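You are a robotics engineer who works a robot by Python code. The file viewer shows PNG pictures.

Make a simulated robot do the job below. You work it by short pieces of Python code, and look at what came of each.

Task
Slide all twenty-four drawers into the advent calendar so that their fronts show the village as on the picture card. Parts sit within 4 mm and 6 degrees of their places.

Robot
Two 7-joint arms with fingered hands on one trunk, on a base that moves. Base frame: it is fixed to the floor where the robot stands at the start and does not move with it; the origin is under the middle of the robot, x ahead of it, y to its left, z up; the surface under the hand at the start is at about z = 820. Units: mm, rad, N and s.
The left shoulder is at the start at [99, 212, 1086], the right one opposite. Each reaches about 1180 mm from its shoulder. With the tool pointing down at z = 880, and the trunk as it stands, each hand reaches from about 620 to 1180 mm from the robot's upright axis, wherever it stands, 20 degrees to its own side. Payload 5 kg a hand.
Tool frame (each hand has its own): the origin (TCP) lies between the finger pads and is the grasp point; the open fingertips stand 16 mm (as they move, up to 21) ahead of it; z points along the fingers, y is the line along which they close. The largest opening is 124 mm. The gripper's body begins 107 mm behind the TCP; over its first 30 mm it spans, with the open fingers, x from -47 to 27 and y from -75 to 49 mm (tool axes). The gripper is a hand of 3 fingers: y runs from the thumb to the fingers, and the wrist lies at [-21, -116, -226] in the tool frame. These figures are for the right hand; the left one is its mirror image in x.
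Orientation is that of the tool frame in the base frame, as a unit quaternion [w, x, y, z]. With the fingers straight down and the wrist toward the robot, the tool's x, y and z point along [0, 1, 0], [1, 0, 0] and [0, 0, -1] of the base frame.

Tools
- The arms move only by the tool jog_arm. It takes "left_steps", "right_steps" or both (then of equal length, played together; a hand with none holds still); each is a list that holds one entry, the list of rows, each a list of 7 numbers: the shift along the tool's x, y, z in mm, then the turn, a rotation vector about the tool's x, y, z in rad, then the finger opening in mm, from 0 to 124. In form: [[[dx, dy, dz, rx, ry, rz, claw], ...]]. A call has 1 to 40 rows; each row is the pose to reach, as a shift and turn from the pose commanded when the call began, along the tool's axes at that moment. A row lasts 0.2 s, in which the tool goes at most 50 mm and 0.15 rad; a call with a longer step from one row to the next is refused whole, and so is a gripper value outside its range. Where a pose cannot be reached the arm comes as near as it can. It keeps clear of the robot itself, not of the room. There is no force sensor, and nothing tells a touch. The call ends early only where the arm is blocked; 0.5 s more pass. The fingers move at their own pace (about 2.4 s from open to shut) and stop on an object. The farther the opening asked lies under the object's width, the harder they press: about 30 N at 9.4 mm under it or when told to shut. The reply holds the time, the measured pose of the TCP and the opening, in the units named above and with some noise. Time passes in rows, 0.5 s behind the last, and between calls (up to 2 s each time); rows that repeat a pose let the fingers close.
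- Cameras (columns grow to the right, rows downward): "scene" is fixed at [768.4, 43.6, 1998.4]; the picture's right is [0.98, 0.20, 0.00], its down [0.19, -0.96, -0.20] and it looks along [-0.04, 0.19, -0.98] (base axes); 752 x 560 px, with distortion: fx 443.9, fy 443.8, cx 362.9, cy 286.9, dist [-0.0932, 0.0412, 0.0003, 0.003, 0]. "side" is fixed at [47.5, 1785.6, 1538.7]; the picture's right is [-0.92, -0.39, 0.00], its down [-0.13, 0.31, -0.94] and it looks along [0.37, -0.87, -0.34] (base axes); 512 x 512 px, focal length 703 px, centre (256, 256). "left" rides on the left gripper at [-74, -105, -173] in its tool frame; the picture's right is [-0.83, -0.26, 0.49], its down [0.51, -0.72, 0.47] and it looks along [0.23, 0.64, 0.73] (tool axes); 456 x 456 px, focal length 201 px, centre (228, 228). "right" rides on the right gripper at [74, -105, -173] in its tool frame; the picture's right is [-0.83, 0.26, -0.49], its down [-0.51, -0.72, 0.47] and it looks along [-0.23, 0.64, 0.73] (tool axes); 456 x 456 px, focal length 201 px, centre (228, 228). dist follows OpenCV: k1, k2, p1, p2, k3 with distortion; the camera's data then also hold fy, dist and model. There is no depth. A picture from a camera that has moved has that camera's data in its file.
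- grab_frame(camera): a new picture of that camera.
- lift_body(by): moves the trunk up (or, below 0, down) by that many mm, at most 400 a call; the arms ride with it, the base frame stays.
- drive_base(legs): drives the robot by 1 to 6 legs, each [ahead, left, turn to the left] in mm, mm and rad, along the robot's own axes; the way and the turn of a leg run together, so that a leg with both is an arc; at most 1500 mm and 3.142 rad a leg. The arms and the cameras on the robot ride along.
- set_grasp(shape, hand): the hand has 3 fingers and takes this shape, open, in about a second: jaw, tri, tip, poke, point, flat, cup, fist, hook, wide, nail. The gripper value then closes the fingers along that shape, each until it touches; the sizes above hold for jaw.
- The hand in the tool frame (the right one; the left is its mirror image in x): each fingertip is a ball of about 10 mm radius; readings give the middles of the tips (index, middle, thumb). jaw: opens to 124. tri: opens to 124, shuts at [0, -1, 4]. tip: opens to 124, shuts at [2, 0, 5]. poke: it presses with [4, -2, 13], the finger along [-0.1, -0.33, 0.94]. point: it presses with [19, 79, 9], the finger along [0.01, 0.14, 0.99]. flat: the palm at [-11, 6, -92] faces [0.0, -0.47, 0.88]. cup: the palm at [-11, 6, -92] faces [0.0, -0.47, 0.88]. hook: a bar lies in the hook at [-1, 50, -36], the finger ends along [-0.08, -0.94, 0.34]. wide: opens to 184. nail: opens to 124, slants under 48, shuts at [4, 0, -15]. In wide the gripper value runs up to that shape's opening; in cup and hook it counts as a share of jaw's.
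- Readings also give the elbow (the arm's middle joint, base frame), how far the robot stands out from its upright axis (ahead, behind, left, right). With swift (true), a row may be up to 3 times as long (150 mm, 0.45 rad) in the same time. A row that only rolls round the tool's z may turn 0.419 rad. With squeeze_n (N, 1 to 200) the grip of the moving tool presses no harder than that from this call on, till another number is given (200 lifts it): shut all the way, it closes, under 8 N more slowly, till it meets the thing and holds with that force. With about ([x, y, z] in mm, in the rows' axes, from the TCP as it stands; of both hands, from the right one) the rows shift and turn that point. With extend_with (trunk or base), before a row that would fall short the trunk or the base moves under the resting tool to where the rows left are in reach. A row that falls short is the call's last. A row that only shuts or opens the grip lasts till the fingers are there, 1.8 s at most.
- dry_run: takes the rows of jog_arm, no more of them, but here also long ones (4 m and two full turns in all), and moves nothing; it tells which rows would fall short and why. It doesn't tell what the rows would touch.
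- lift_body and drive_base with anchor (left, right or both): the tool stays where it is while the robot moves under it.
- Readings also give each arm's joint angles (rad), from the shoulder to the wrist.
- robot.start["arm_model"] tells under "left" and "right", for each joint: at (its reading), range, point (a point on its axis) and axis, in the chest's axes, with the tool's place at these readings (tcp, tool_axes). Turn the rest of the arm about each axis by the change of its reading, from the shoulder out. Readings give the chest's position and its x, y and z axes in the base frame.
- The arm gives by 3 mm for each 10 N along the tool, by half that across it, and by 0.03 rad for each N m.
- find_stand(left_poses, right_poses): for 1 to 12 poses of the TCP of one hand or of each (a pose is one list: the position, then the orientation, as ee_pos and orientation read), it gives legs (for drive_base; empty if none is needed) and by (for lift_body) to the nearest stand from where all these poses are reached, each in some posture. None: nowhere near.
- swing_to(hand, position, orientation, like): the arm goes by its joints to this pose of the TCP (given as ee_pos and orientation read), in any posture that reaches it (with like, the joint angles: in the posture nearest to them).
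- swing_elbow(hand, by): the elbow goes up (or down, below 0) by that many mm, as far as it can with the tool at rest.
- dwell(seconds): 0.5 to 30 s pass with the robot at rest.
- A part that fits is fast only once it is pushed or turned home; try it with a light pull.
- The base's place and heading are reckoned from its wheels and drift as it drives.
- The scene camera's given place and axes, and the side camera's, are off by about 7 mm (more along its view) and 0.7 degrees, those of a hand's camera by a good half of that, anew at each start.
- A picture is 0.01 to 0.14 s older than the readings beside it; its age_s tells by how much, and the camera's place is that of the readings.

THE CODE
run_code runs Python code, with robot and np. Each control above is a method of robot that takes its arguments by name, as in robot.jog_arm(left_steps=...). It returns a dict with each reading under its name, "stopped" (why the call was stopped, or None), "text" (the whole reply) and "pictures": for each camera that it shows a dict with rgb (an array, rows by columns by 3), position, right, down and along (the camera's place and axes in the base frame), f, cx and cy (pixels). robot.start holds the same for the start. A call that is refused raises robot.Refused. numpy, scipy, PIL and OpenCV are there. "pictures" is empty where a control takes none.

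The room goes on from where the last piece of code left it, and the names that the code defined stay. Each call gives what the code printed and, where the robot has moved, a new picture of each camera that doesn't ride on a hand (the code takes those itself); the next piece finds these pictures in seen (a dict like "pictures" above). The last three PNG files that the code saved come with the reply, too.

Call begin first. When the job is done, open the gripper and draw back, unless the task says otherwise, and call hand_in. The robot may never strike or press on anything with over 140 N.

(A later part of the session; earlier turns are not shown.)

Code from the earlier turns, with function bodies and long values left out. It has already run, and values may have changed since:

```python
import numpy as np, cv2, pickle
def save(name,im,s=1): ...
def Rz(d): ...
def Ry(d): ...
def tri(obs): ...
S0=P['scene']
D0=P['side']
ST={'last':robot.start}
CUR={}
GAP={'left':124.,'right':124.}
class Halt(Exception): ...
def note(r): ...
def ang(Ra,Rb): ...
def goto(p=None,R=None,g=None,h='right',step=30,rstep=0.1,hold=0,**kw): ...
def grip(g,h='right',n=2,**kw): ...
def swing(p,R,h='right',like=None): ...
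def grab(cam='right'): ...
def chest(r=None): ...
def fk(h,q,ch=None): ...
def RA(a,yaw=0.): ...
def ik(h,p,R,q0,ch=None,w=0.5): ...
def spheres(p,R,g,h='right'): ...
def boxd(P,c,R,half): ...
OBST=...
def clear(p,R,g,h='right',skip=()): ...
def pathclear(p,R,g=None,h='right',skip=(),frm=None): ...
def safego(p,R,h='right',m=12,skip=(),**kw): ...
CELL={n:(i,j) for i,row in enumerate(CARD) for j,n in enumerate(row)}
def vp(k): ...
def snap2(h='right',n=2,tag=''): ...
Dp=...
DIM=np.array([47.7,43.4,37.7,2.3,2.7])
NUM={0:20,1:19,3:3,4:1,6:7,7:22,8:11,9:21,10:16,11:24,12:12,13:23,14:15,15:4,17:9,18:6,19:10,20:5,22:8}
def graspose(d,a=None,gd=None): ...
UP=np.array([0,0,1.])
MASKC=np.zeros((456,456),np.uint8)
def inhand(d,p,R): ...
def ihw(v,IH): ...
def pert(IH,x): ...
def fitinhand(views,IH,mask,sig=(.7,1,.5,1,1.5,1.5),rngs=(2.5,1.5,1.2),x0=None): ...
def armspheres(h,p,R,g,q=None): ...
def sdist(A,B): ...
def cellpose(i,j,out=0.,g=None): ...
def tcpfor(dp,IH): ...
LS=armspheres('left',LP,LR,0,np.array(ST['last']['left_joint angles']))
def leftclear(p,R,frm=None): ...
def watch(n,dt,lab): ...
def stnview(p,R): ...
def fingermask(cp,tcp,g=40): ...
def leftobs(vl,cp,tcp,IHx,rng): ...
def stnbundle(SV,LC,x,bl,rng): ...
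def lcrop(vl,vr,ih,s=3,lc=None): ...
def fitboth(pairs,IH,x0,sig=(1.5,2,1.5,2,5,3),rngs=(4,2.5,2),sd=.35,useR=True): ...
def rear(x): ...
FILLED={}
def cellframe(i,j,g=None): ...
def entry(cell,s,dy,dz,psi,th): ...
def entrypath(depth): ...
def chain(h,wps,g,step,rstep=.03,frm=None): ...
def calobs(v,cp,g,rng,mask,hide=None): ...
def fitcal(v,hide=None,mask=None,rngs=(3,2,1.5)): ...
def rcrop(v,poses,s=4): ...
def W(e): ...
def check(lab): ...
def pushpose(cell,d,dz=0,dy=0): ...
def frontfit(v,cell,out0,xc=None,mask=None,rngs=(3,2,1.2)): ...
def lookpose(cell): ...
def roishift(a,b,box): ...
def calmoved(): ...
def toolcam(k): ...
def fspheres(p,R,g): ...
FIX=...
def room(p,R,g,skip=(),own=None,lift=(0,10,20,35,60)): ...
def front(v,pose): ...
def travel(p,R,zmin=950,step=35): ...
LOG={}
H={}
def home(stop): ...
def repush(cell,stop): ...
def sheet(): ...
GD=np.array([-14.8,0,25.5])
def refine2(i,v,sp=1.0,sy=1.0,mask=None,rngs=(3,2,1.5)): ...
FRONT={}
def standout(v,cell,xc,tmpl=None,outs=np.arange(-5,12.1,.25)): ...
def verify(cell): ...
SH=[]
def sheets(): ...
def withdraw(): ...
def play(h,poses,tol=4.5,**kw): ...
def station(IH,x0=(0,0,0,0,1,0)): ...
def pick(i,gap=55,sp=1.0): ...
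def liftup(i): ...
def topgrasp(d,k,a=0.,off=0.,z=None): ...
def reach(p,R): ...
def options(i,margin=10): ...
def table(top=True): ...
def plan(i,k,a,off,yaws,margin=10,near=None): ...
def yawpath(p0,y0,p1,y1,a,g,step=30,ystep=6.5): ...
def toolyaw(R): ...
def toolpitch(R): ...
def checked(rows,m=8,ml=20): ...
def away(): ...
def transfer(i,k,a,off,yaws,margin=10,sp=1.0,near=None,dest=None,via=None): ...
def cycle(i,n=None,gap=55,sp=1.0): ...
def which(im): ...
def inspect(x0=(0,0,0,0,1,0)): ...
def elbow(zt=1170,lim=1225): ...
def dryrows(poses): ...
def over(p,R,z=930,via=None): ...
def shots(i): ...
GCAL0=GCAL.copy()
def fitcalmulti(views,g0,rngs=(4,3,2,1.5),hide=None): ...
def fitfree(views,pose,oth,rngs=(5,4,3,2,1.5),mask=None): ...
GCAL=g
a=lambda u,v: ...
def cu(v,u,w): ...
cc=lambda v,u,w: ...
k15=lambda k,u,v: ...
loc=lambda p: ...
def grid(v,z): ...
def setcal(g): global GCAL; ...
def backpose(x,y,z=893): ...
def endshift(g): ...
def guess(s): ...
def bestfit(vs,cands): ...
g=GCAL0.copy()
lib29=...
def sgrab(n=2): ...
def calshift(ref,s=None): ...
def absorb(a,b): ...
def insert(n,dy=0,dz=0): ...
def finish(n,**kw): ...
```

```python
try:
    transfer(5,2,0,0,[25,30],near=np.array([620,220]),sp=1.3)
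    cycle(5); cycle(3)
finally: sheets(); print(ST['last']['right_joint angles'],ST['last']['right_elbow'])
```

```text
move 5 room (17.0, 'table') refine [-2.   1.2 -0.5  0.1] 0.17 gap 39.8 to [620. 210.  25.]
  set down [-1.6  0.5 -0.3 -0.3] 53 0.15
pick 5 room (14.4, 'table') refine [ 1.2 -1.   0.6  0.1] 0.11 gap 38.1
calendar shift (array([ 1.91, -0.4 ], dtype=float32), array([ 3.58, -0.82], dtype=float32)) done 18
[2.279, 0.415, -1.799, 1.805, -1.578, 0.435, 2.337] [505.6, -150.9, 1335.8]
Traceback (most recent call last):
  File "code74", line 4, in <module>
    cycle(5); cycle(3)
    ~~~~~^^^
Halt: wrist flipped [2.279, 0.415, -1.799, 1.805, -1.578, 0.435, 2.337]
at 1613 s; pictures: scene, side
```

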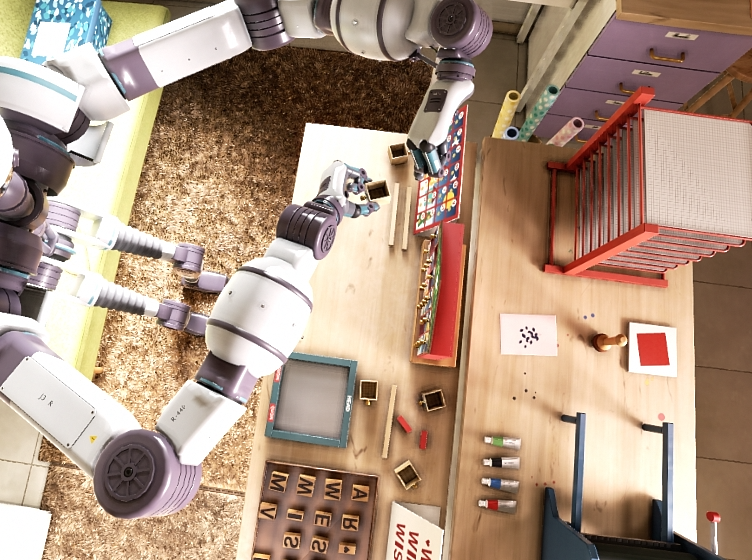

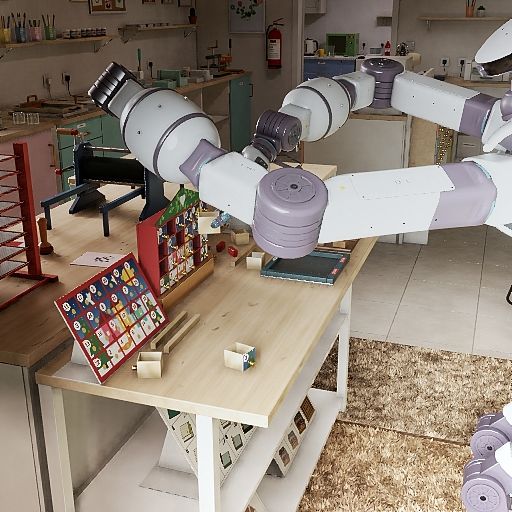

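```python
lib30 = r'''
def unflip():
    tp,tR=np.array([650,190,1100.]),RA(45,20); safego(tp,tR); q=np.array(ST['last']['right_joint angles'])
    if q[5]<-.1: return
    q0=q.copy(); q0[4]+=np.pi; q0[5]*=-1; q0[6]-=np.pi; qn,e=ik('right',tp,tR,q0)
    path=np.array([fk('right',q+(qn-q)*t)[0] for t in np.linspace(0,1,9)]); print('  unflip',q,qn,round(e,2),'way',np.abs(path-tp).max(0).round())
    swing(tp,tR,like=qn); note(robot.dwell(seconds=1)); elbow(1170,1200); print('  ',ST['last']['right_joint angles'],ST['last']['right_elbow'])
def identify(i,w):
    n=NUM.get(i)
    if n is None and w[0][1] not in NUM.values() and w[0][0]>.85 and w[0][0]-w[1][0]>.1: n=NUM[i]=w[0][1]
    if n is None or w[0][1]!=n or w[0][0]<.8: save('b.png',H['front'],2); raise Halt('which? %s expected %s'%(w,n))
    return n
def cycle(i,gap=55,sp=1.0):
    p,R=graspose(Dp[i])
    if toolpitch(CUR['right'][1])<32 or abs(toolyaw(CUR['right'][1]))>45:
        over(np.r_[p[:2],960],RA(35,min(Dp[i][2],0)),z=930); elbow(1160,1200)
    pick(i,gap,sp); return finish(identify(i,inspect()))
'''
open('lib30.py','w').write(lib30); exec(lib30)
try:
    unflip(); v=snap2(); b=fitinhand([v],H['IH'],MASKC,sig=(2,2,2,3,12,8),x0=(0,-1,0,0,1,0)); print(b)
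    finish(identify(5,inspect(b[0]))); cycle(3)
finally: sheets(); print(ST['last']['right_joint angles'],ST['last']['right_elbow'])
```

```text
unflip [ 2.29  0.96 -1.78  2.17 -1.51  0.51  2.17] [ 2.29  0.96 -1.79  2.17  1.63 -0.51 -0.97] 0.0 way [ 52.  68. 112.]
calendar shift (array([ 1.8 , -0.48], dtype=float32), array([ 3.26, -0.65], dtype=float32)) done 18
[2.288, 0.96, -1.785, 2.171, -1.506, 0.511, 2.166] [361.4, -363.8, 1310.4]
Traceback (most recent call last):
  File "code75", line 22, in <module>
    unflip(); v=snap2(); b=fitinhand([v],H['IH'],MASKC,sig=(2,2,2,3,12,8),x0=(0,-1,0,0,1,0)); print(b)
    ~~~~~~^^
Refused: it found no way there; nothing moved
at 1616 s; pictures: scene, side
```

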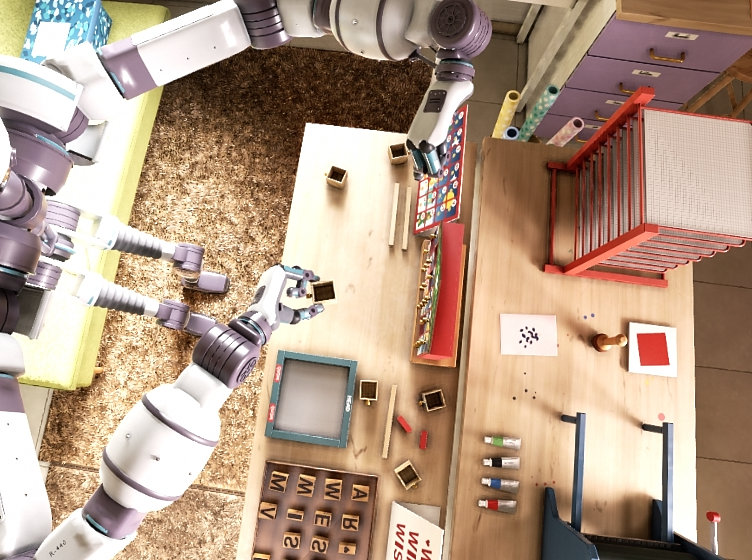

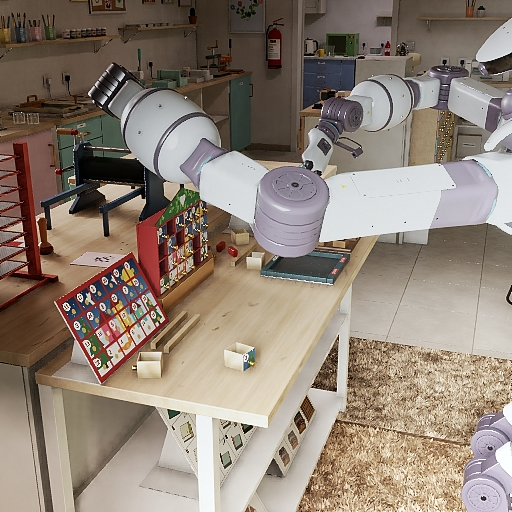

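```python
q=np.array(ST['last']['right_joint angles']); qa=q.copy(); qa[5]=.1; pa,Ra,_=fk('right',qa); print(pa,toolyaw(Ra),toolpitch(Ra),leftclear(pa,Ra),pathclear(pa,Ra))
safego(pa,Ra,step=20,rstep=.06); q=np.array(ST['last']['right_joint angles']); print(q)
qb=q.copy(); qb[4]+=np.pi; qb[6]-=np.pi; qb[5]=-.25; pb,Rb,_=fk('right',qb); print(pb,toolyaw(Rb),toolpitch(Rb))
if q[5]>-.1:
    try: swing(pb,Rb,like=qb)
    except robot.Refused as e: print('refused',e)
print(ST['last']['right_joint angles'],ST['last']['right_elbow'],ST['last']['right_finger_gap'])
```

```text
[ 666.53  241.16 1187.74] 23.632172649274544 62.47515890491153 179.50120998167276 {'table': 271, 'drawers': 230, 'cal': 218, 'gable': 214, 'card': 360, 'sign': 418, 'rack': 501}
[ 2.19  0.97 -1.66  2.17 -1.57  0.17  2.21]
[ 663.97  232.09 1169.92] 22.205232463332486 58.79025724885714
[2.173, 0.972, -1.663, 2.175, -1.59, 0.244, 2.215] [354.9, -367.7, 1284.4] 38.3
at 1624 s; pictures: scene, side
```

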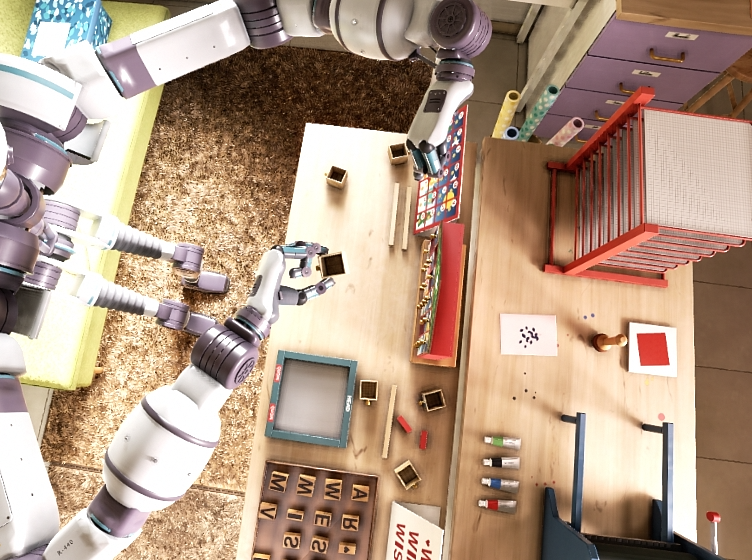

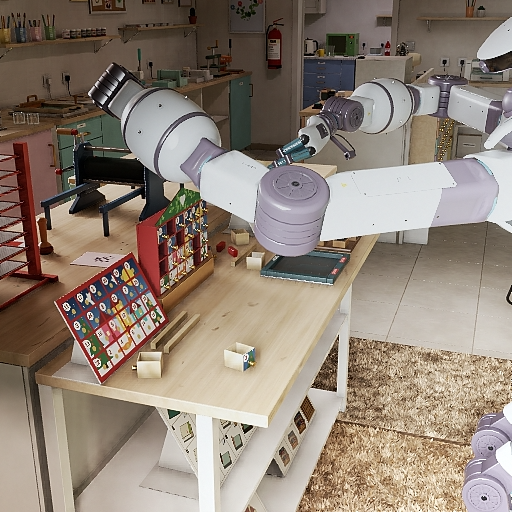

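```python
lib31 = r'''
def jpath(qb,n):
    q=np.array(ST['last']['right_joint angles']); ch=chest(); p0,R0=CUR['right']; pf,Rf,_=fk('right',q,ch); rows=[]
    for t in np.linspace(0,1,n+1)[1:]:
        p,R,_=fk('right',q+(qb-q)*t,ch); rows.append((p+(p0-pf),R@Rf.T@R0,GAP['right']))
    play('right',checked(rows,40,60))
def unflip():
    Q=lambda:np.array(ST['last']['right_joint angles'])
    q=Q(); q[5]=.4; jpath(q,5)
    for k in range(6):
        q=Q(); d=1.45-q[4]
        if abs(d)<.25: break
        d=np.clip(d,-1.1,1.1); q[4]+=d; q[6]-=d; q[5]=.4; jpath(q,9); print('  ',Q())
    q=Q(); q[5]=-.55; jpath(q,10); print('  ',Q(),ST['last']['right_elbow'])
'''
open('lib31.py','w').write(lib31); exec(lib31)
unflip(); print(CUR['right'][0],toolyaw(CUR['right'][1]),toolpitch(CUR['right'][1]),ST['last']['right_finger_gap'])
```

```text
[ 1.89  0.96 -1.33  2.17 -0.86  0.52  1.44]
   [ 1.52  0.84 -0.88  2.17 -0.51  0.44  1.02]
   [ 1.26  0.61 -0.52  2.17 -0.37  0.36  0.8 ]
   [ 1.13  0.33 -0.27  2.18 -0.32  0.31  0.65]
   [ 1.07  0.02 -0.07  2.18 -0.29  0.3   0.52]
   [ 1.08 -0.22  0.08  2.17  0.01  0.3   0.15]
   [ 1.07 -0.05 -0.02  2.17 -0.21 -0.58  0.49] [363.5, 34.0, 876.1]
[ 773.88   42.34 1401.06] -177.508169319016 -92.12475808505818 38.9
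at 1642 s; pictures: scene, side
```

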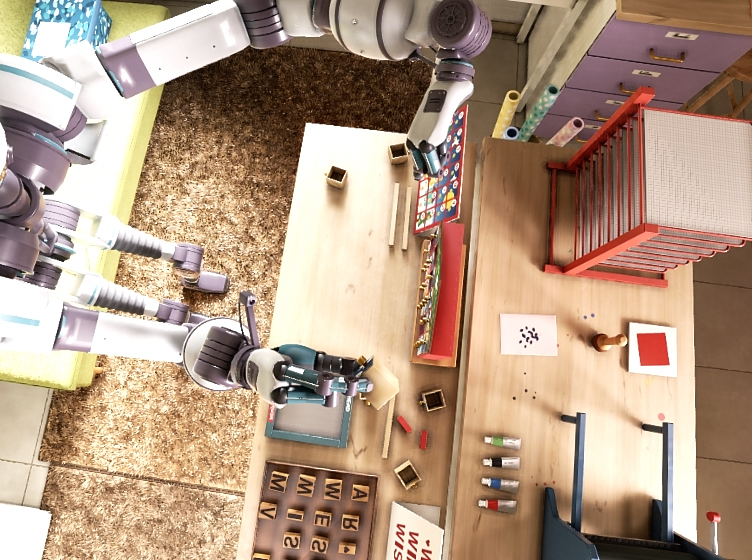

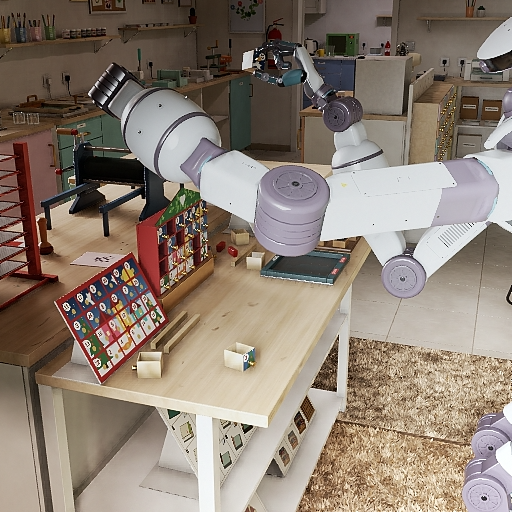

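```python
def tabledist(q=None):
    q=np.array(ST['last']['right_joint angles']) if q is None else q; p,R,_=fk('right',q); C,rr=armspheres('right',p,R,44,q); return round(float((boxd(C,(800,100,800),Rz(4.4),(300,660,20))-rr).min()))
q=np.array(ST['last']['right_joint angles']); qg,e=ik('right',np.array([680,200,1120.]),RA(45,5),np.array([1.9,.8,-1.25,2.1,1.2,-.9,-.6])); print(tabledist(),qg,e)
for t in np.linspace(0,1,6):
    p,R,pts=fk('right',q+(qg-q)*t); print(p.round(),pts[3].round(),tabledist(q+(qg-q)*t))
for k in range(6):
    q=np.array(ST['last']['right_joint angles']); jpath(q+(qg-q)/(6-k),8); r=ST['last']; print(r['right_joint angles'],r['right_elbow'],tabledist(),r['right_finger_gap'])
    if tabledist()<45 or r['right_joint angles'][5]>-.2: break
print(CUR['right'][0],toolyaw(CUR['right'][1]),toolpitch(CUR['right'][1]))
```

```text
72 [ 1.86  0.86 -1.25  2.17  1.16 -0.9  -0.53] 0.00022347642411918933
[ 773.   40. 1402.] [363.  30. 876.] 72
[ 741.  184. 1450.] [415. -48. 929.] 65
[ 708.  290. 1416.] [ 447. -125.  995.] 108
[ 692.  329. 1326.] [ 455. -200. 1067.] 176
[ 689.  294. 1217.] [ 438. -270. 1138.] 250
[ 680.  200. 1120.] [ 397. -334. 1199.] 281
[1.26, 0.281, -0.353, 2.173, -0.155, -0.646, 0.656] [414.3, -113.7, 945.7] 82 38.8
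[1.414, 0.447, -0.583, 2.173, 0.058, -0.688, 0.524] [435.8, -182.0, 1014.7] 133 38.6
[1.588, 0.599, -0.826, 2.171, 0.291, -0.719, 0.358] [441.9, -242.8, 1090.2] 203 38.6
[1.728, 0.71, -1.03, 2.173, 0.555, -0.75, 0.133] [429.9, -283.5, 1145.4] 262 38.6
[1.857, 0.803, -1.22, 2.173, 0.84, -0.789, -0.147] [413.5, -313.8, 1195.3] 313 38.8
[1.95, 0.869, -1.353, 2.173, 1.169, -0.841, -0.492] [395.5, -335.4, 1223.2] 281 38.8
[ 679.87  202.88 1119.68] 5.211194541305594 44.79829490929227
at 1656 s; pictures: scene, side
```

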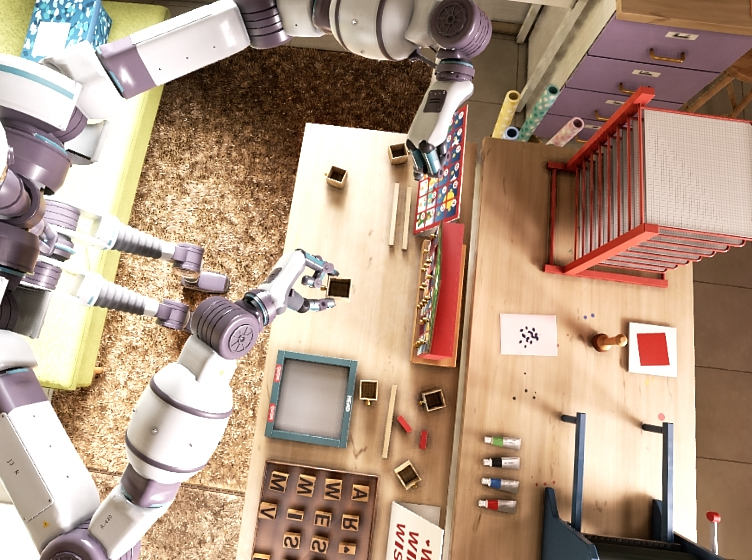

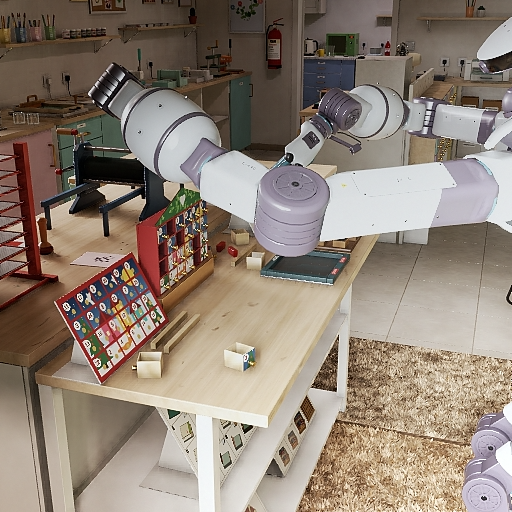

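```python
try:
    safego(np.array([680,260,1090.]),RA(45,5)); v=snap2(); print(v['tcp'][0]-v['cmd'][0],ang(v['tcp'][1],v['cmd'][1]))
    b=fitinhand([v],H['IH'],MASKC,sig=(2,2,2,3,12,8),x0=(0,-1,0,0,1,0),rngs=(3.5,2.5,1.5,1.2)); print(b)
    finish(identify(5,inspect(b[0]))); cycle(3)
finally: sheets(); print(ST['last']['right_joint angles'],ST['last']['right_elbow'])
table()
```

```text
[ 0.9  0.7 -0.1] 0.28461292667203536
(array([ 1.37,  0.01, -0.94, -0.05,  2.81,  0.28]), array([0.69, 0.34, 0.32, 0.61, 0.58, 0.62]), 45, 0.15)
  in hand [ 0.5 -0.8 -0.6  0.1  1.8  0.1] (60, 0.16, 43, 0.18) looks like [(0.95, 17), (0.67, 19)]
  pre lag -0.0 turn -0.7 -1.0 cal 0.4 0.3 (250) moved 0.0 | 6 lag -0.9 turn -0.4 -1.0 cal 0.9 -0.3 (252) moved 0.0 | 12 lag -0.5 turn -0.6 -0.8 cal 0.7 -0.5 (251) moved 0.0 | deep lag -1.3 turn 0.2 -1.5 cal 0.9 -0.8 (253) moved 0.1
  stands out (-0.5, -0.8, 0.95) cal [0.  0.7 0.4 0.1] 308
pick 3 room (14.4, 'table') refine [-0.8  2.  -0.8 -0.5] 0.13 gap 39.0
  in hand [ 0.6 -1.6  1.   0.5  0.1 -0.5] (59, 0.15, 41, 0.2) looks like [(0.93, 3), (0.58, 1)]
  pre lag -1.6 turn -0.7 -1.7 cal 1.6 -1.6 (171) moved 0.1 | 6 lag 0.1 turn -1.3 -0.6 cal 0.9 -1.2 (171) moved 0.0 | 12 lag 0.7 turn -2.0 0.4 cal 1.3 -0.7 (165) moved -0.0 | deep lag -0.9 turn -2.0 0.7 cal 1.0 -0.3 (167) moved -0.0
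  stands out (-1.25, 0, 0.9) cal [-0.8  1.  -0.4 -0.1] 220
calendar shift (array([ 1.87, -0.42], dtype=float32), array([ 3.39, -0.72], dtype=float32)) done 20
[1.859, 0.372, -1.339, 1.555, 1.197, -0.866, -0.658] [512.5, -135.3, 1177.3]
2 None [ 758.  673. -156.]  (-12.6, 'card') [(1, -66, 0, 0, (2.1, 2), True, 22), (2, 24, 0, 0, (17.0, 'table'), False, 51)]
21 None [801.  12.  99.]  (-11.0, 'sign') [(-2, -81, 0, 0, (3.5, 'frame'), True, 372), (-1, 9, 0, 0, (3.8, 21), True, 407)]
22 8 [967.  20.  25.]  (-19.6, 'sign') [(-1, -65, 0, 0, (3.8, 22), True, 366), (0, 25, 0, 0, (17.0, 'table'), False, 415)]
23 None [ 934. -173.  135.]  (-71.7, 'sign') [(-2, -45, 30, -8, (3.0, 'sign'), True, 510)]
at 1744 s; pictures: scene, side, a.png
```

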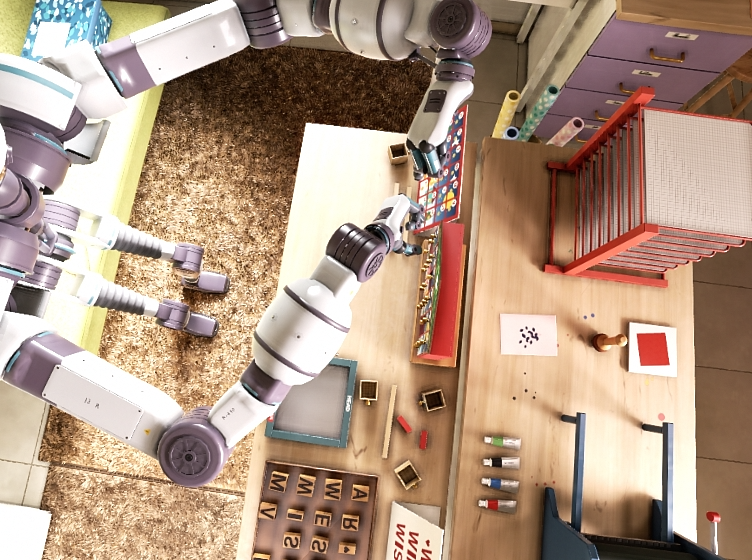

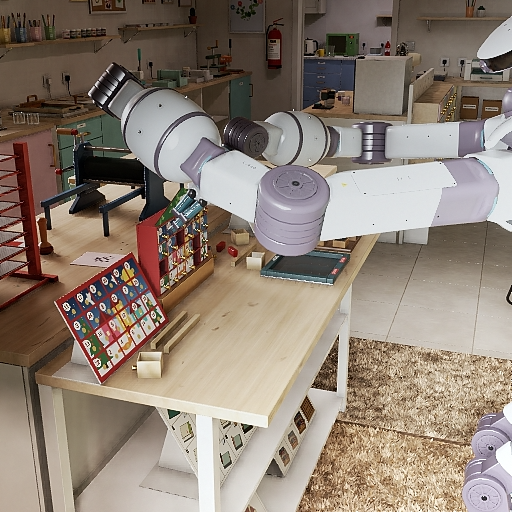

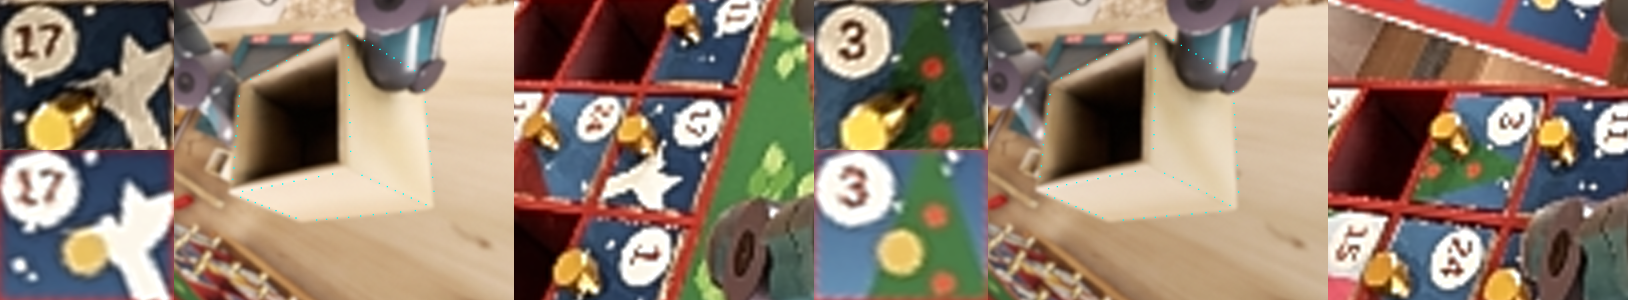

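```python
FIX['strip']=((869,-53,825),Rz(3.3),(6,92,6)); FIX['block1']=((907,-51,826),Rz(40),(8,22,8)); FIX['block2']=((967,-79,826),Rz(8),(8,22,8)); FIX['tray']=((700,-330,832),Rz(4),(165,150,14))
for i in (2,21,22,23):
    for k in range(-4,5):
        ty=Dp[i][2]+90*k
        if not -150<=ty<=50: continue
        out=[]
        for a in (-30,-15,0,15,30,45):
            p,R,w=topgrasp(Dp[i],k,a,0); rm=room(p,R,w+10,skip=(i,))
            if rm[0]>0 and reach(p,R) and reach(p+UP*75,R): out.append((a,rm,round(sdist(spheres(p+UP*75,R,50),LS)),min(clear(p+UP*75,R,54,skip=('drawers','table')).values())))
        print(i,k,round(ty),out)
```

```text
2 1 -66 [(-30, (19.9, 'table'), 90, 38), (-15, (19.7, 'table'), 40, 42), (0, (19.5, 'table'), -1, 45)]
2 2 24 [(30, (16.9, 'table'), 68, 71), (45, (16.9, 'table'), 98, 71)]
21 -2 -81 [(-30, (3.2, 'frame'), 438, 93), (-15, (3.4, 'frame'), 395, 89), (0, (3.5, 'frame'), 362, 81), (15, (3.6, 'frame'), 315, 68), (30, (3.7, 'frame'), 275, 56), (45, (3.7, 'frame'), 252, 48)]
21 -1 9 [(-30, (19.9, 'table'), 393, 52), (-15, (19.7, 'table'), 391, 65), (0, (19.5, 'table'), 393, 80), (15, (19.4, 'table'), 397, 90), (30, (19.4, 'table'), 404, 92), (45, (19.4, 'table'), 414, 94)]
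22 -1 -65 [(-15, (19.7, 'table'), 395, 75), (0, (19.5, 'table'), 358, 60), (15, (19.4, 'table'), 318, 34), (30, (4.2, 'cal'), 272, 1)]
22 0 25 [(30, (6.8, 'sign'), 411, 35)]
23 -3 -135 []
23 -2 -45 []
23 -1 45 []
at 1744 s; pictures: none, as the robot has not moved
```

```python
s=grab('scene')['rgb']; d_=grab('side')['rgb']
save('c.png',np.hstack([cv2.resize(s[455:560,370:475],(630,630),interpolation=cv2.INTER_CUBIC),cv2.resize(D0['rgb'][155:260,200:305],(630,630),interpolation=cv2.INTER_CUBIC)]))
try:
    transfer(21,-1,15,0,[0],near=np.array([680,250]),sp=1.5,via=np.array([760,100,1000.])); print(ST['last']['right_joint angles'],ST['last']['right_elbow'])
    cycle(21)
finally: sheets(); print(ST['last']['right_joint angles'],ST['last']['right_elbow'])
```

```text
move 21 room (19.4, 'table') refine [-0.7  0.9 -0.8 -0.2] 0.15 gap 43.0 to [680. 250.   0.]
  set down [-0.7  0.9  0.   0.1] 78 0.11
[1.707, 0.403, -1.44, 1.922, 0.595, -1.808, 1.281] [490.4, -147.1, 1102.0]
pick 21 room (14.4, 'table') refine [ 0.7 -1.7 -0.8 -0.5] 0.18 gap 38.1
  in hand [ 0.1 -2.4  0.4 -0.6  0.9  0.6] (55, 0.11, 42, 0.23) looks like [(0.95, 18), (0.66, 16)]
  pre lag 0.0 turn -0.4 -0.0 cal 0.0 0.0 (54) moved 0.0 | 6 lag -1.3 turn -1.4 -2.1 cal 0.3 -0.3 (73) moved 0.0 | 12 lag -1.0 turn -0.2 -1.0 cal -0.5 -0.3 (83) moved 0.0 | deep lag -1.6 turn 0.3 -0.8 cal -0.4 0.1 (89) moved -0.0
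  stands out (-0.5, -0.4, 0.91) cal [-0.4  0.3  0.2 -0.5] 136
calendar shift (array([ 1.95, -0.45], dtype=float32), array([ 3.34, -0.7 ], dtype=float32)) done 21
[1.841, 0.705, -1.393, 1.644, 1.459, -0.745, -0.962] [444.0, -274.3, 1178.6]
at 1829 s; pictures: scene, side, c.png, a.png
```

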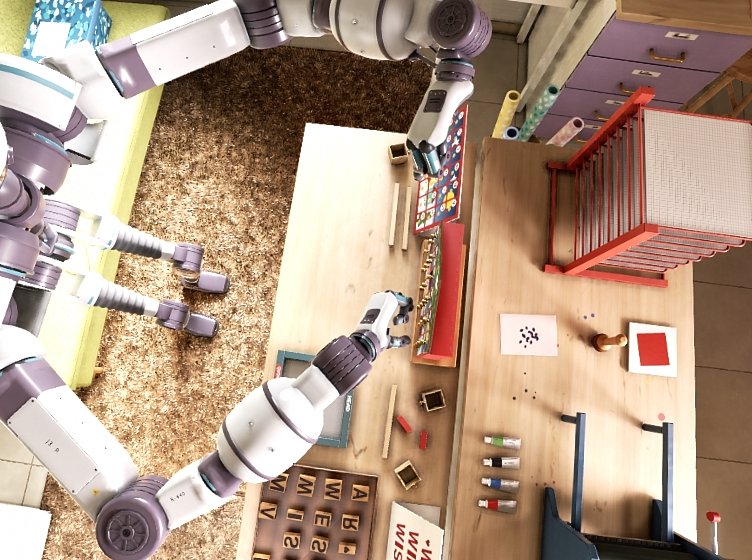

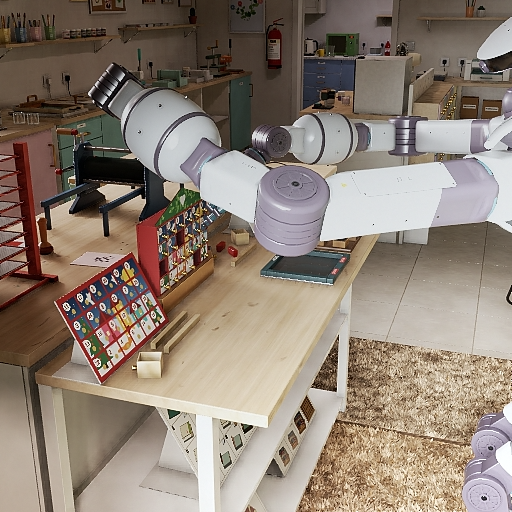

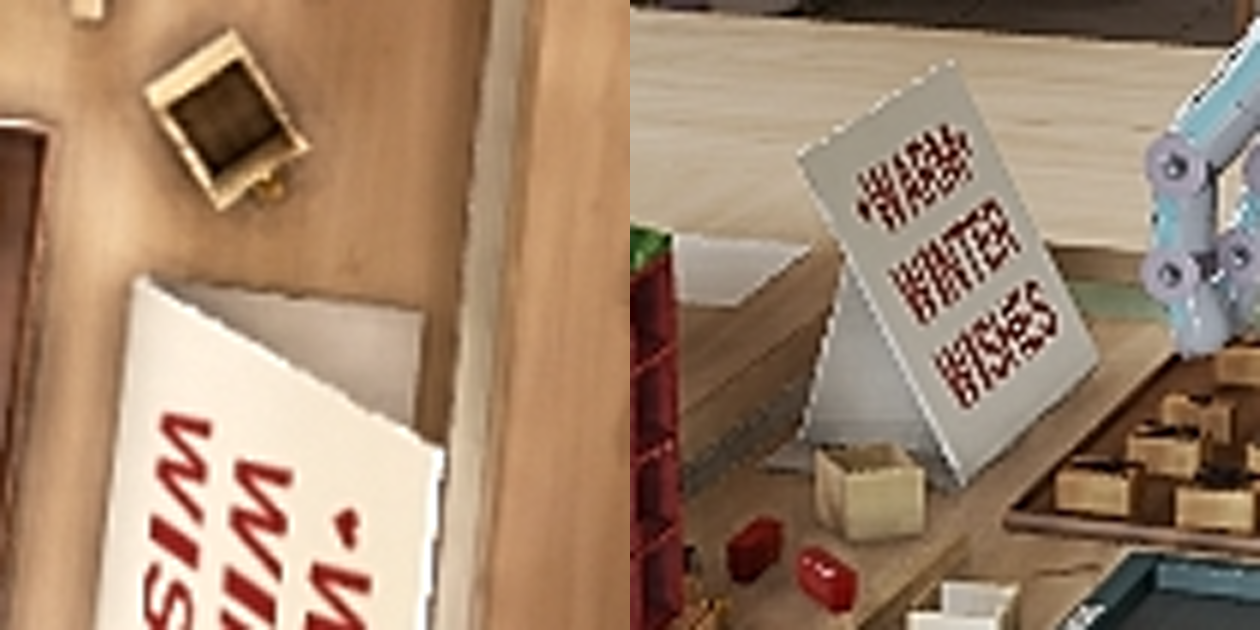

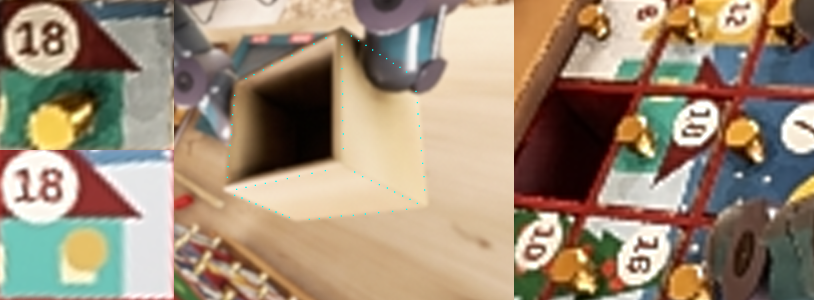

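```python
tl,e=tri([(S0,np.array([444,530.])),(D0,np.array([227.8,180.8]))]); bl,e2=tri([(S0,np.array([392.5,501.5])),(D0,np.array([255,236.]))]); print(tl,e,bl,e2)
bl2=np.array([913.8,-245.4,821]); tl2=tl-bl+bl2; print(tl2,np.degrees(np.arctan2(tl2[0]-bl2[0],tl2[2]-bl2[2])),np.linalg.norm(tl2-bl2))
Rs=Rz(3.8)@Ry(28); L_=np.linalg.norm(tl2-bl2); sg_=(bl2+Rs@np.array([3,-125,L_/2]),Rs,(8,131,L_/2+6)); FIX['sign']=sg_; OBST['sign']=sg_; FIX['sign2']=((990,-365,880),Rz(3.8),(40,131,60)); OBST['sign2']=FIX['sign2']
try:
    transfer(22,-1,0,0,[0],near=np.array([700,200]),sp=1.8,via=np.array([780,10,1000.])); print(ST['last']['right_joint angles'],ST['last']['right_elbow'])
    cycle(22)
finally: sheets(); print(ST['last']['right_joint angles'],ST['last']['right_elbow'])
```

```text
[1001.53 -242.55  993.31] [0.10341006104787914, 0.0675759665253808] [ 905.73 -249.9   814.04] [0.9302341087292252, 0.7114291538440853]
[1009.61 -238.05 1000.27] 28.120978356246333 203.4011106050486
move 22 room (19.5, 'table') refine [-1.7  0.6  0.2 -0.3] 0.19 gap 42.7 to [700. 190.   0.]
calendar shift (array([ 1.94, -0.51], dtype=float32), array([ 3.28, -0.64], dtype=float32)) done 21
[1.796, 0.588, -1.433, 1.091, 1.347, -0.838, 0.07] [469.4, -226.7, 1151.2]
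Traceback (most recent call last):
  File "code82", line 6, in <module>
    transfer(22,-1,0,0,[0],near=np.array([700,200]),sp=1.8,via=np.array([780,10,1000.])); print(ST['last']['right_joint angles'],ST['last']['right_elbow'])
    ~~~~~~~~^^^^^^^^^^^^^^^^^^^^^^^^^^^^^^^^^^^^^^^^^^^^^^^^^^^^^^^^^^^^^^^^^^^^^^^^^^^^
Halt: path [877.31  76.54 925.  ] {'cal': 0, 'gable': 44, 'card': 339, 'sign': 277, 'rack': 317, 'sign2': 273} left 299
at 1844 s; pictures: scene, side
```

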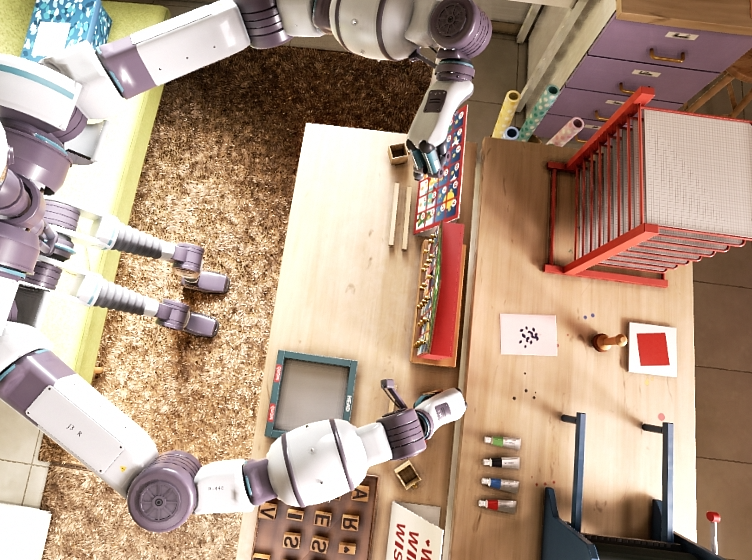

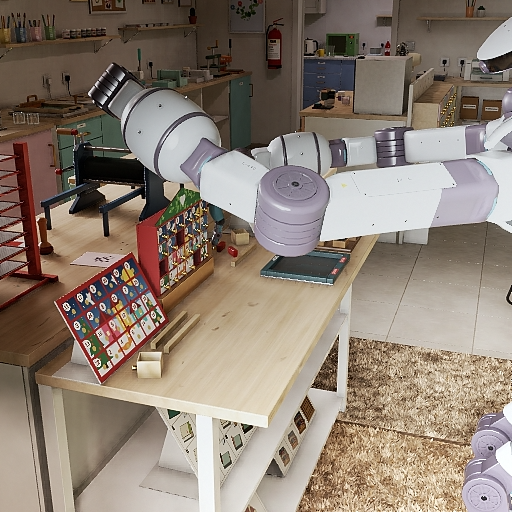

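```python
lib32 = r'''
def setdown(i,d,k,a,off=0,margin=10,via=None):
    d=np.array(d,float); p2,R2,w=topgrasp(d,k,a,off); over(p2+UP*30,R2,z=925,via=via); H['v2']=snap2()
    goto(p2+UP*8,R2,step=10); goto(p2+UP*.3,R2,step=3,hold=1); grip(w+margin,n=3); goto(p2+UP*18,R2,step=8); goto(p2+UP*60,R2,step=20)
    Dp[i]=d; Dp[i,2]=((d[2]+180)%360)-180; v=snap2(); H['v']=v; dd,n,e=refine2(i,v,2,3,rngs=(4,3,2,1.5)); Dp[i]+=dd[:3]; print('  set down',dd.round(1),n,e)
def toppick(i,k,a,off=0,margin=10,sp=1.,via=None,z=930):
    p,R,w=topgrasp(Dp[i],k,a,off); rm=room(p,R,w+margin,skip=(i,))
    if rm[0]<1: raise Halt('no room %s'%(rm,))
    away(); over(p+UP*55,R,via=via,z=z); grip(w+margin); v=snap2(); H['v']=v; dd,n,e=refine2(i,v,sp,sp)
    if np.abs(dd[:2]).max()>2.5*sp or abs(dd[2])>3.5*sp or e>.45: raise Halt('drawer not as expected %s %s %s'%(dd,n,e))
    Dp[i]+=dd[:3]; p,R,w=topgrasp(Dp[i],k,a,off); dz=UP*dd[3]*.5; goto(p+dz+UP*16,R,step=15); goto(p+dz,R,step=6)
    r=grip(w-7,n=4,squeeze_n=200); H['v1']=snap2(); print('lift',i,'room',rm,'refine',dd.round(1),e,'gap',r['right_finger_gap']); goto(p+UP*25,R,step=8)
'''
open('lib32.py','w').write(lib32); exec(lib32)
try:
    setdown(22,(700,210,0),-1,0,via=np.array([780,10,925.])); cycle(22)
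finally: sheets(); print(ST['last']['right_joint angles'],ST['last']['right_elbow'])
i=23
for k in range(-4,5):
    ty=Dp[i][2]+90*k
    if not -150<=ty<=50: continue
    out=[]
    for a in (-30,-15,0,15,30,45):
        p,R,w=topgrasp(Dp[i],k,a,0); rm=room(p,R,w+10,skip=(i,)); out.append((a,rm,reach(p,R) and reach(p+UP*75,R),min(clear(p+UP*75,R,54,skip=('drawers','table')).values())))
    print(i,k,round(ty),[o for o in out if o[1][0]>-5])
```

```text
set down [-0.7  0.9  0.7  0. ] 57 0.14
pick 22 room (14.4, 'table') refine [ 0.4  0.8 -0.9  0.2] 0.16 gap 38.1
  in hand [ 1.5 -1.4 -0.8  0.4  0.7 -0.4] (55, 0.2, 43, 0.22) looks like [(0.95, 8), (0.61, 9)]
  pre lag 0.5 turn -0.6 -0.7 cal 0.0 -0.9 (209) moved -0.0 | 6 lag -0.5 turn 0.0 -0.1 cal 0.5 -0.8 (206) moved -0.0 | 12 lag 0.6 turn 0.2 0.2 cal 0.1 -0.1 (204) moved -0.0 | deep lag -1.0 turn -0.3 -0.7 cal -0.4 -0.6 (207) moved -0.0
  stands out (-0.5, -0.8, 0.91) cal [-1.9 -0.3 -1.   0. ] 261
calendar shift (array([ 1.97, -0.39], dtype=float32), array([ 3.27, -0.65], dtype=float32)) done 22
[1.983, 0.555, -1.506, 1.623, 1.386, -0.73, -0.738] [485.0, -214.2, 1227.8]
23 -3 -135 [(-15, (-3.4, 'sign2'), np.True_, 1), (0, (8.4, 'sign2'), np.True_, 6), (15, (18.1, 'sign2'), np.True_, 9), (30, (19.4, 'table'), np.True_, 13), (45, (19.4, 'table'), np.True_, 18)]
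23 -2 -45 [(0, (3.2, 'sign2'), np.True_, 38), (15, (16.9, 'table'), np.True_, 39), (30, (16.9, 'table'), np.True_, 39), (45, (16.9, 'table'), np.True_, 39)]
23 -1 45 [(-30, (12.6, 'sign'), False, 26), (-15, (-1.9, 'sign'), False, 21)]
at 1914 s; pictures: scene, side, a.png
```

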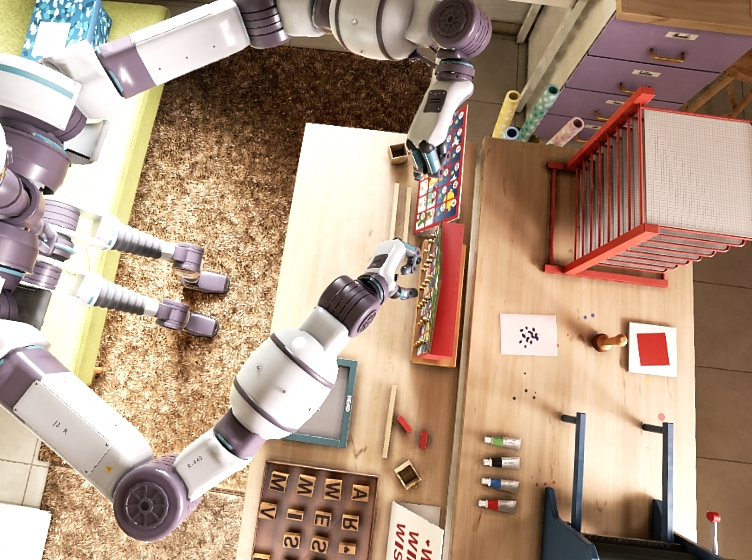

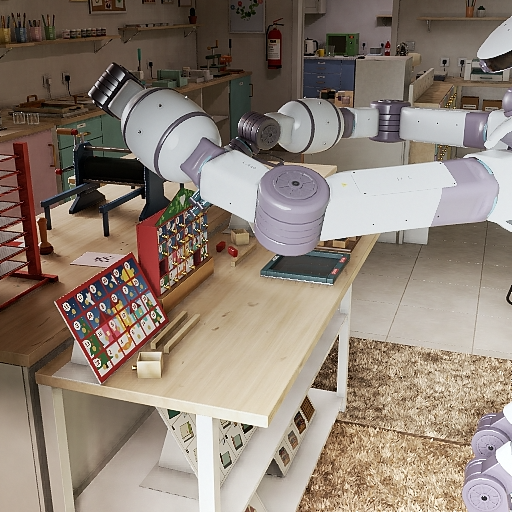

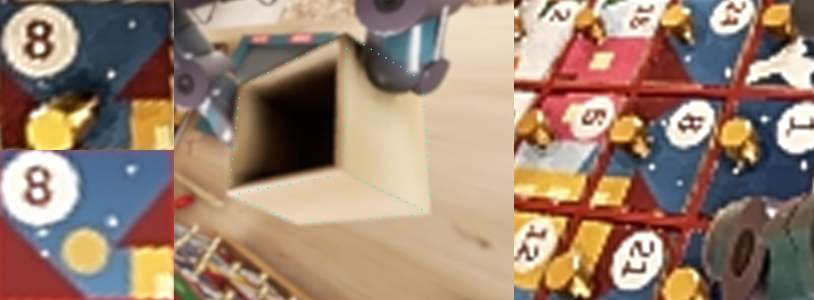

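```python
try:
    toppick(23,-2,25,sp=2,via=np.array([760,0,1000.]),z=960); print(ST['last']['right_joint angles'],ST['last']['right_elbow'])
    p,R=CUR['right']; goto(p+np.array([-25,25,45]),R,step=15)
    setdown(23,(690,230,90),-2,25,via=np.array([780,-40,930.])); shots(23)
    toppick(23,-1,15); setdown(23,(690,240,0),-1,15); print(ST['last']['right_joint angles'],ST['last']['right_elbow'])
    cycle(23)
finally: sheets(); print(ST['last']['right_joint angles'],ST['last']['right_elbow'])
```

```text
lift 23 room (16.9, 'table') refine [ 1.4  1.3 -0.3 -0.8] 0.13 gap 38.2
[1.838, 0.878, -1.587, 1.279, 1.332, -0.623, -0.424] [388.7, -339.2, 1178.5]
  set down [-1.6 -0.4  0.6  0.3] 80 0.18
lift 23 room (19.4, 'table') refine [ 0.4 -1.7 -1.1  0.1] 0.18 gap 43.1
  set down [-1.2  0.3  0.1 -0. ] 77 0.12
[1.799, 0.424, -1.541, 1.906, 0.67, -1.733, 1.333] [501.4, -157.6, 1139.1]
pick 23 room (14.4, 'table') refine [ 1.2 -1.1 -0.5  0.1] 0.24 gap 40.7
  in hand [-0.8 -0.  -0.6  0.6 -0.  -0.5] (60, 0.22, 47, 0.2) looks like [(0.95, 13), (0.58, 22)]
  pre lag 0.6 turn -0.4 -0.8 cal 0.8 -0.8 (105) moved -0.0 | 6 lag -0.5 turn -0.4 -0.3 cal 1.1 -0.3 (99) moved -0.0 | 12 lag 0.1 turn -0.5 -1.4 cal 1.2 -0.8 (101) moved 0.0 | deep lag -1.6 turn -0.4 -1.3 cal 0.2 -0.5 (103) moved 0.0
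  stands out (0.0, -0.8, 0.91) cal [-1.  -0.3 -1.   0.1] 174
calendar shift (array([ 1.92, -0.39], dtype=float32), array([ 3.27, -0.68], dtype=float32)) done 23
[1.831, 0.375, -1.381, 1.548, 1.169, -0.806, -0.651] [510.7, -136.7, 1157.2]
at 2028 s; pictures: scene, side, b.png, a.png
```

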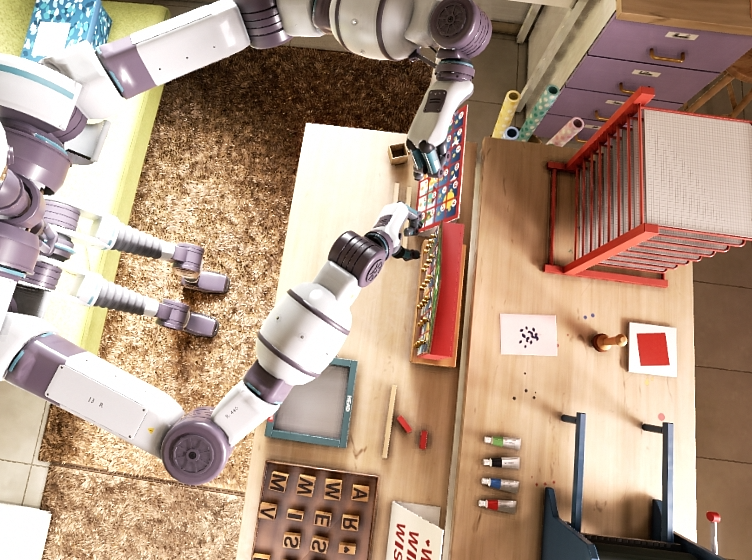

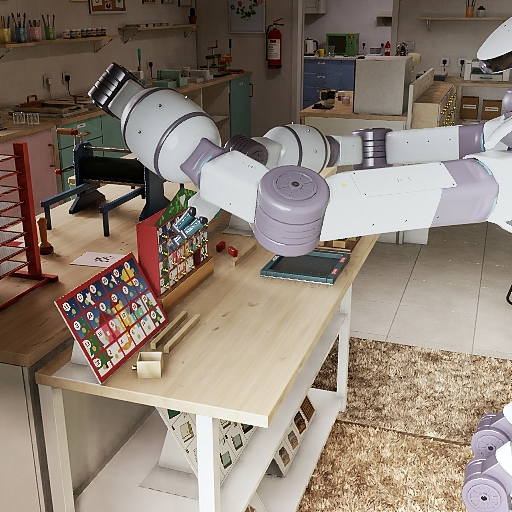

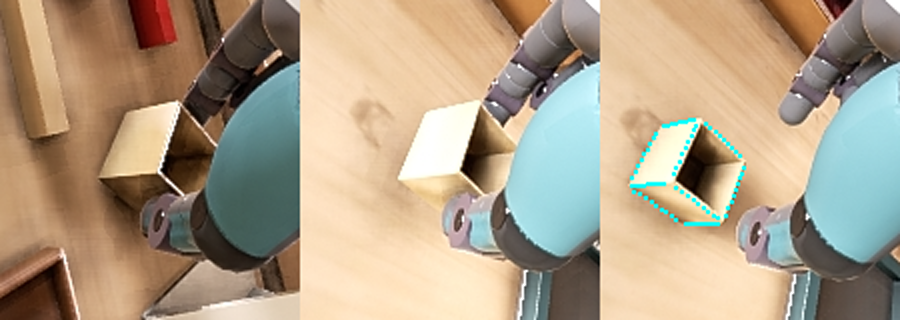

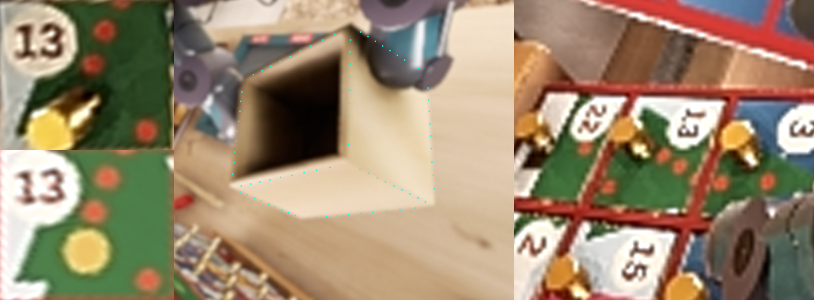

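```python
try:
    goto(np.array([740,420,980.]),step=25)
    toppick(2,2,32,sp=1.5,z=930); print(ST['last']['right_joint angles'],ST['last']['right_elbow'])
    p,R=CUR['right']; goto(p+np.array([-50,-30,40]),R,step=15)
    setdown(2,(680,260,-245),2,32); shots(2); print(ST['last']['right_joint angles'],ST['last']['right_elbow'])
    toppick(2,-1,15); setdown(2,(690,240,0),-1,15); print(ST['last']['right_joint angles'],ST['last']['right_elbow'])
    cycle(2)
finally: sheets(); print(ST['last']['right_joint angles'],ST['last']['right_elbow'])
```

```text
lift 2 room (16.9, 'table') refine [-1.6 -0.4  0.4 -0.2] 0.17 gap 37.9
[1.721, -0.195, -1.463, 0.965, 1.478, -0.737, -1.157] [501.6, 135.2, 1106.3]
  set down [-1.2  1.9  0.4 -0.7] 94 0.18
[1.651, 0.375, -1.456, 1.96, 0.401, -1.756, 0.792] [487.1, -135.0, 1081.9]
lift 2 room (19.4, 'table') refine [-0.5 -1.1  0.1  0.1] 0.15 gap 40.3
  set down [-2.   1.2 -0.1 -0.7] 76 0.13
[1.698, 0.415, -1.426, 1.908, 0.592, -1.794, 1.251] [488.6, -152.7, 1101.4]
pick 2 room (14.4, 'table') refine [ 0.1 -1.3 -0.2 -0.6] 0.19 gap 39.3
  in hand [ 1.   0.3 -1.3  0.4  0.3 -0.2] (59, 0.2, 43, 0.24) looks like [(0.95, 14), (0.55, 16)]
  pre lag 0.3 turn -0.4 -1.1 cal 0.0 0.0 (18) moved -0.0 | 6 lag 0.0 turn 0.4 0.4 cal 0.0 0.0 (16) moved 0.0 | 12 lag 0.1 turn 1.0 0.2 cal 0.0 0.0 (15) moved 0.0 | deep lag -0.0 turn 1.1 0.1 cal 0.0 0.0 (18) moved -0.0
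  stands out (-0.5, -0.8, 0.86) cal [-2.8 -1.2 -0.5  0.1] 69
calendar shift (array([1.9 , 0.18], dtype=float32), array([ 3.31, -0.71], dtype=float32)) done 24
[1.81, 0.7, -1.435, 1.634, 1.424, -0.679, -0.956] [443.8, -271.3, 1163.1]
at 2140 s; pictures: scene, side, b.png, a.png
```

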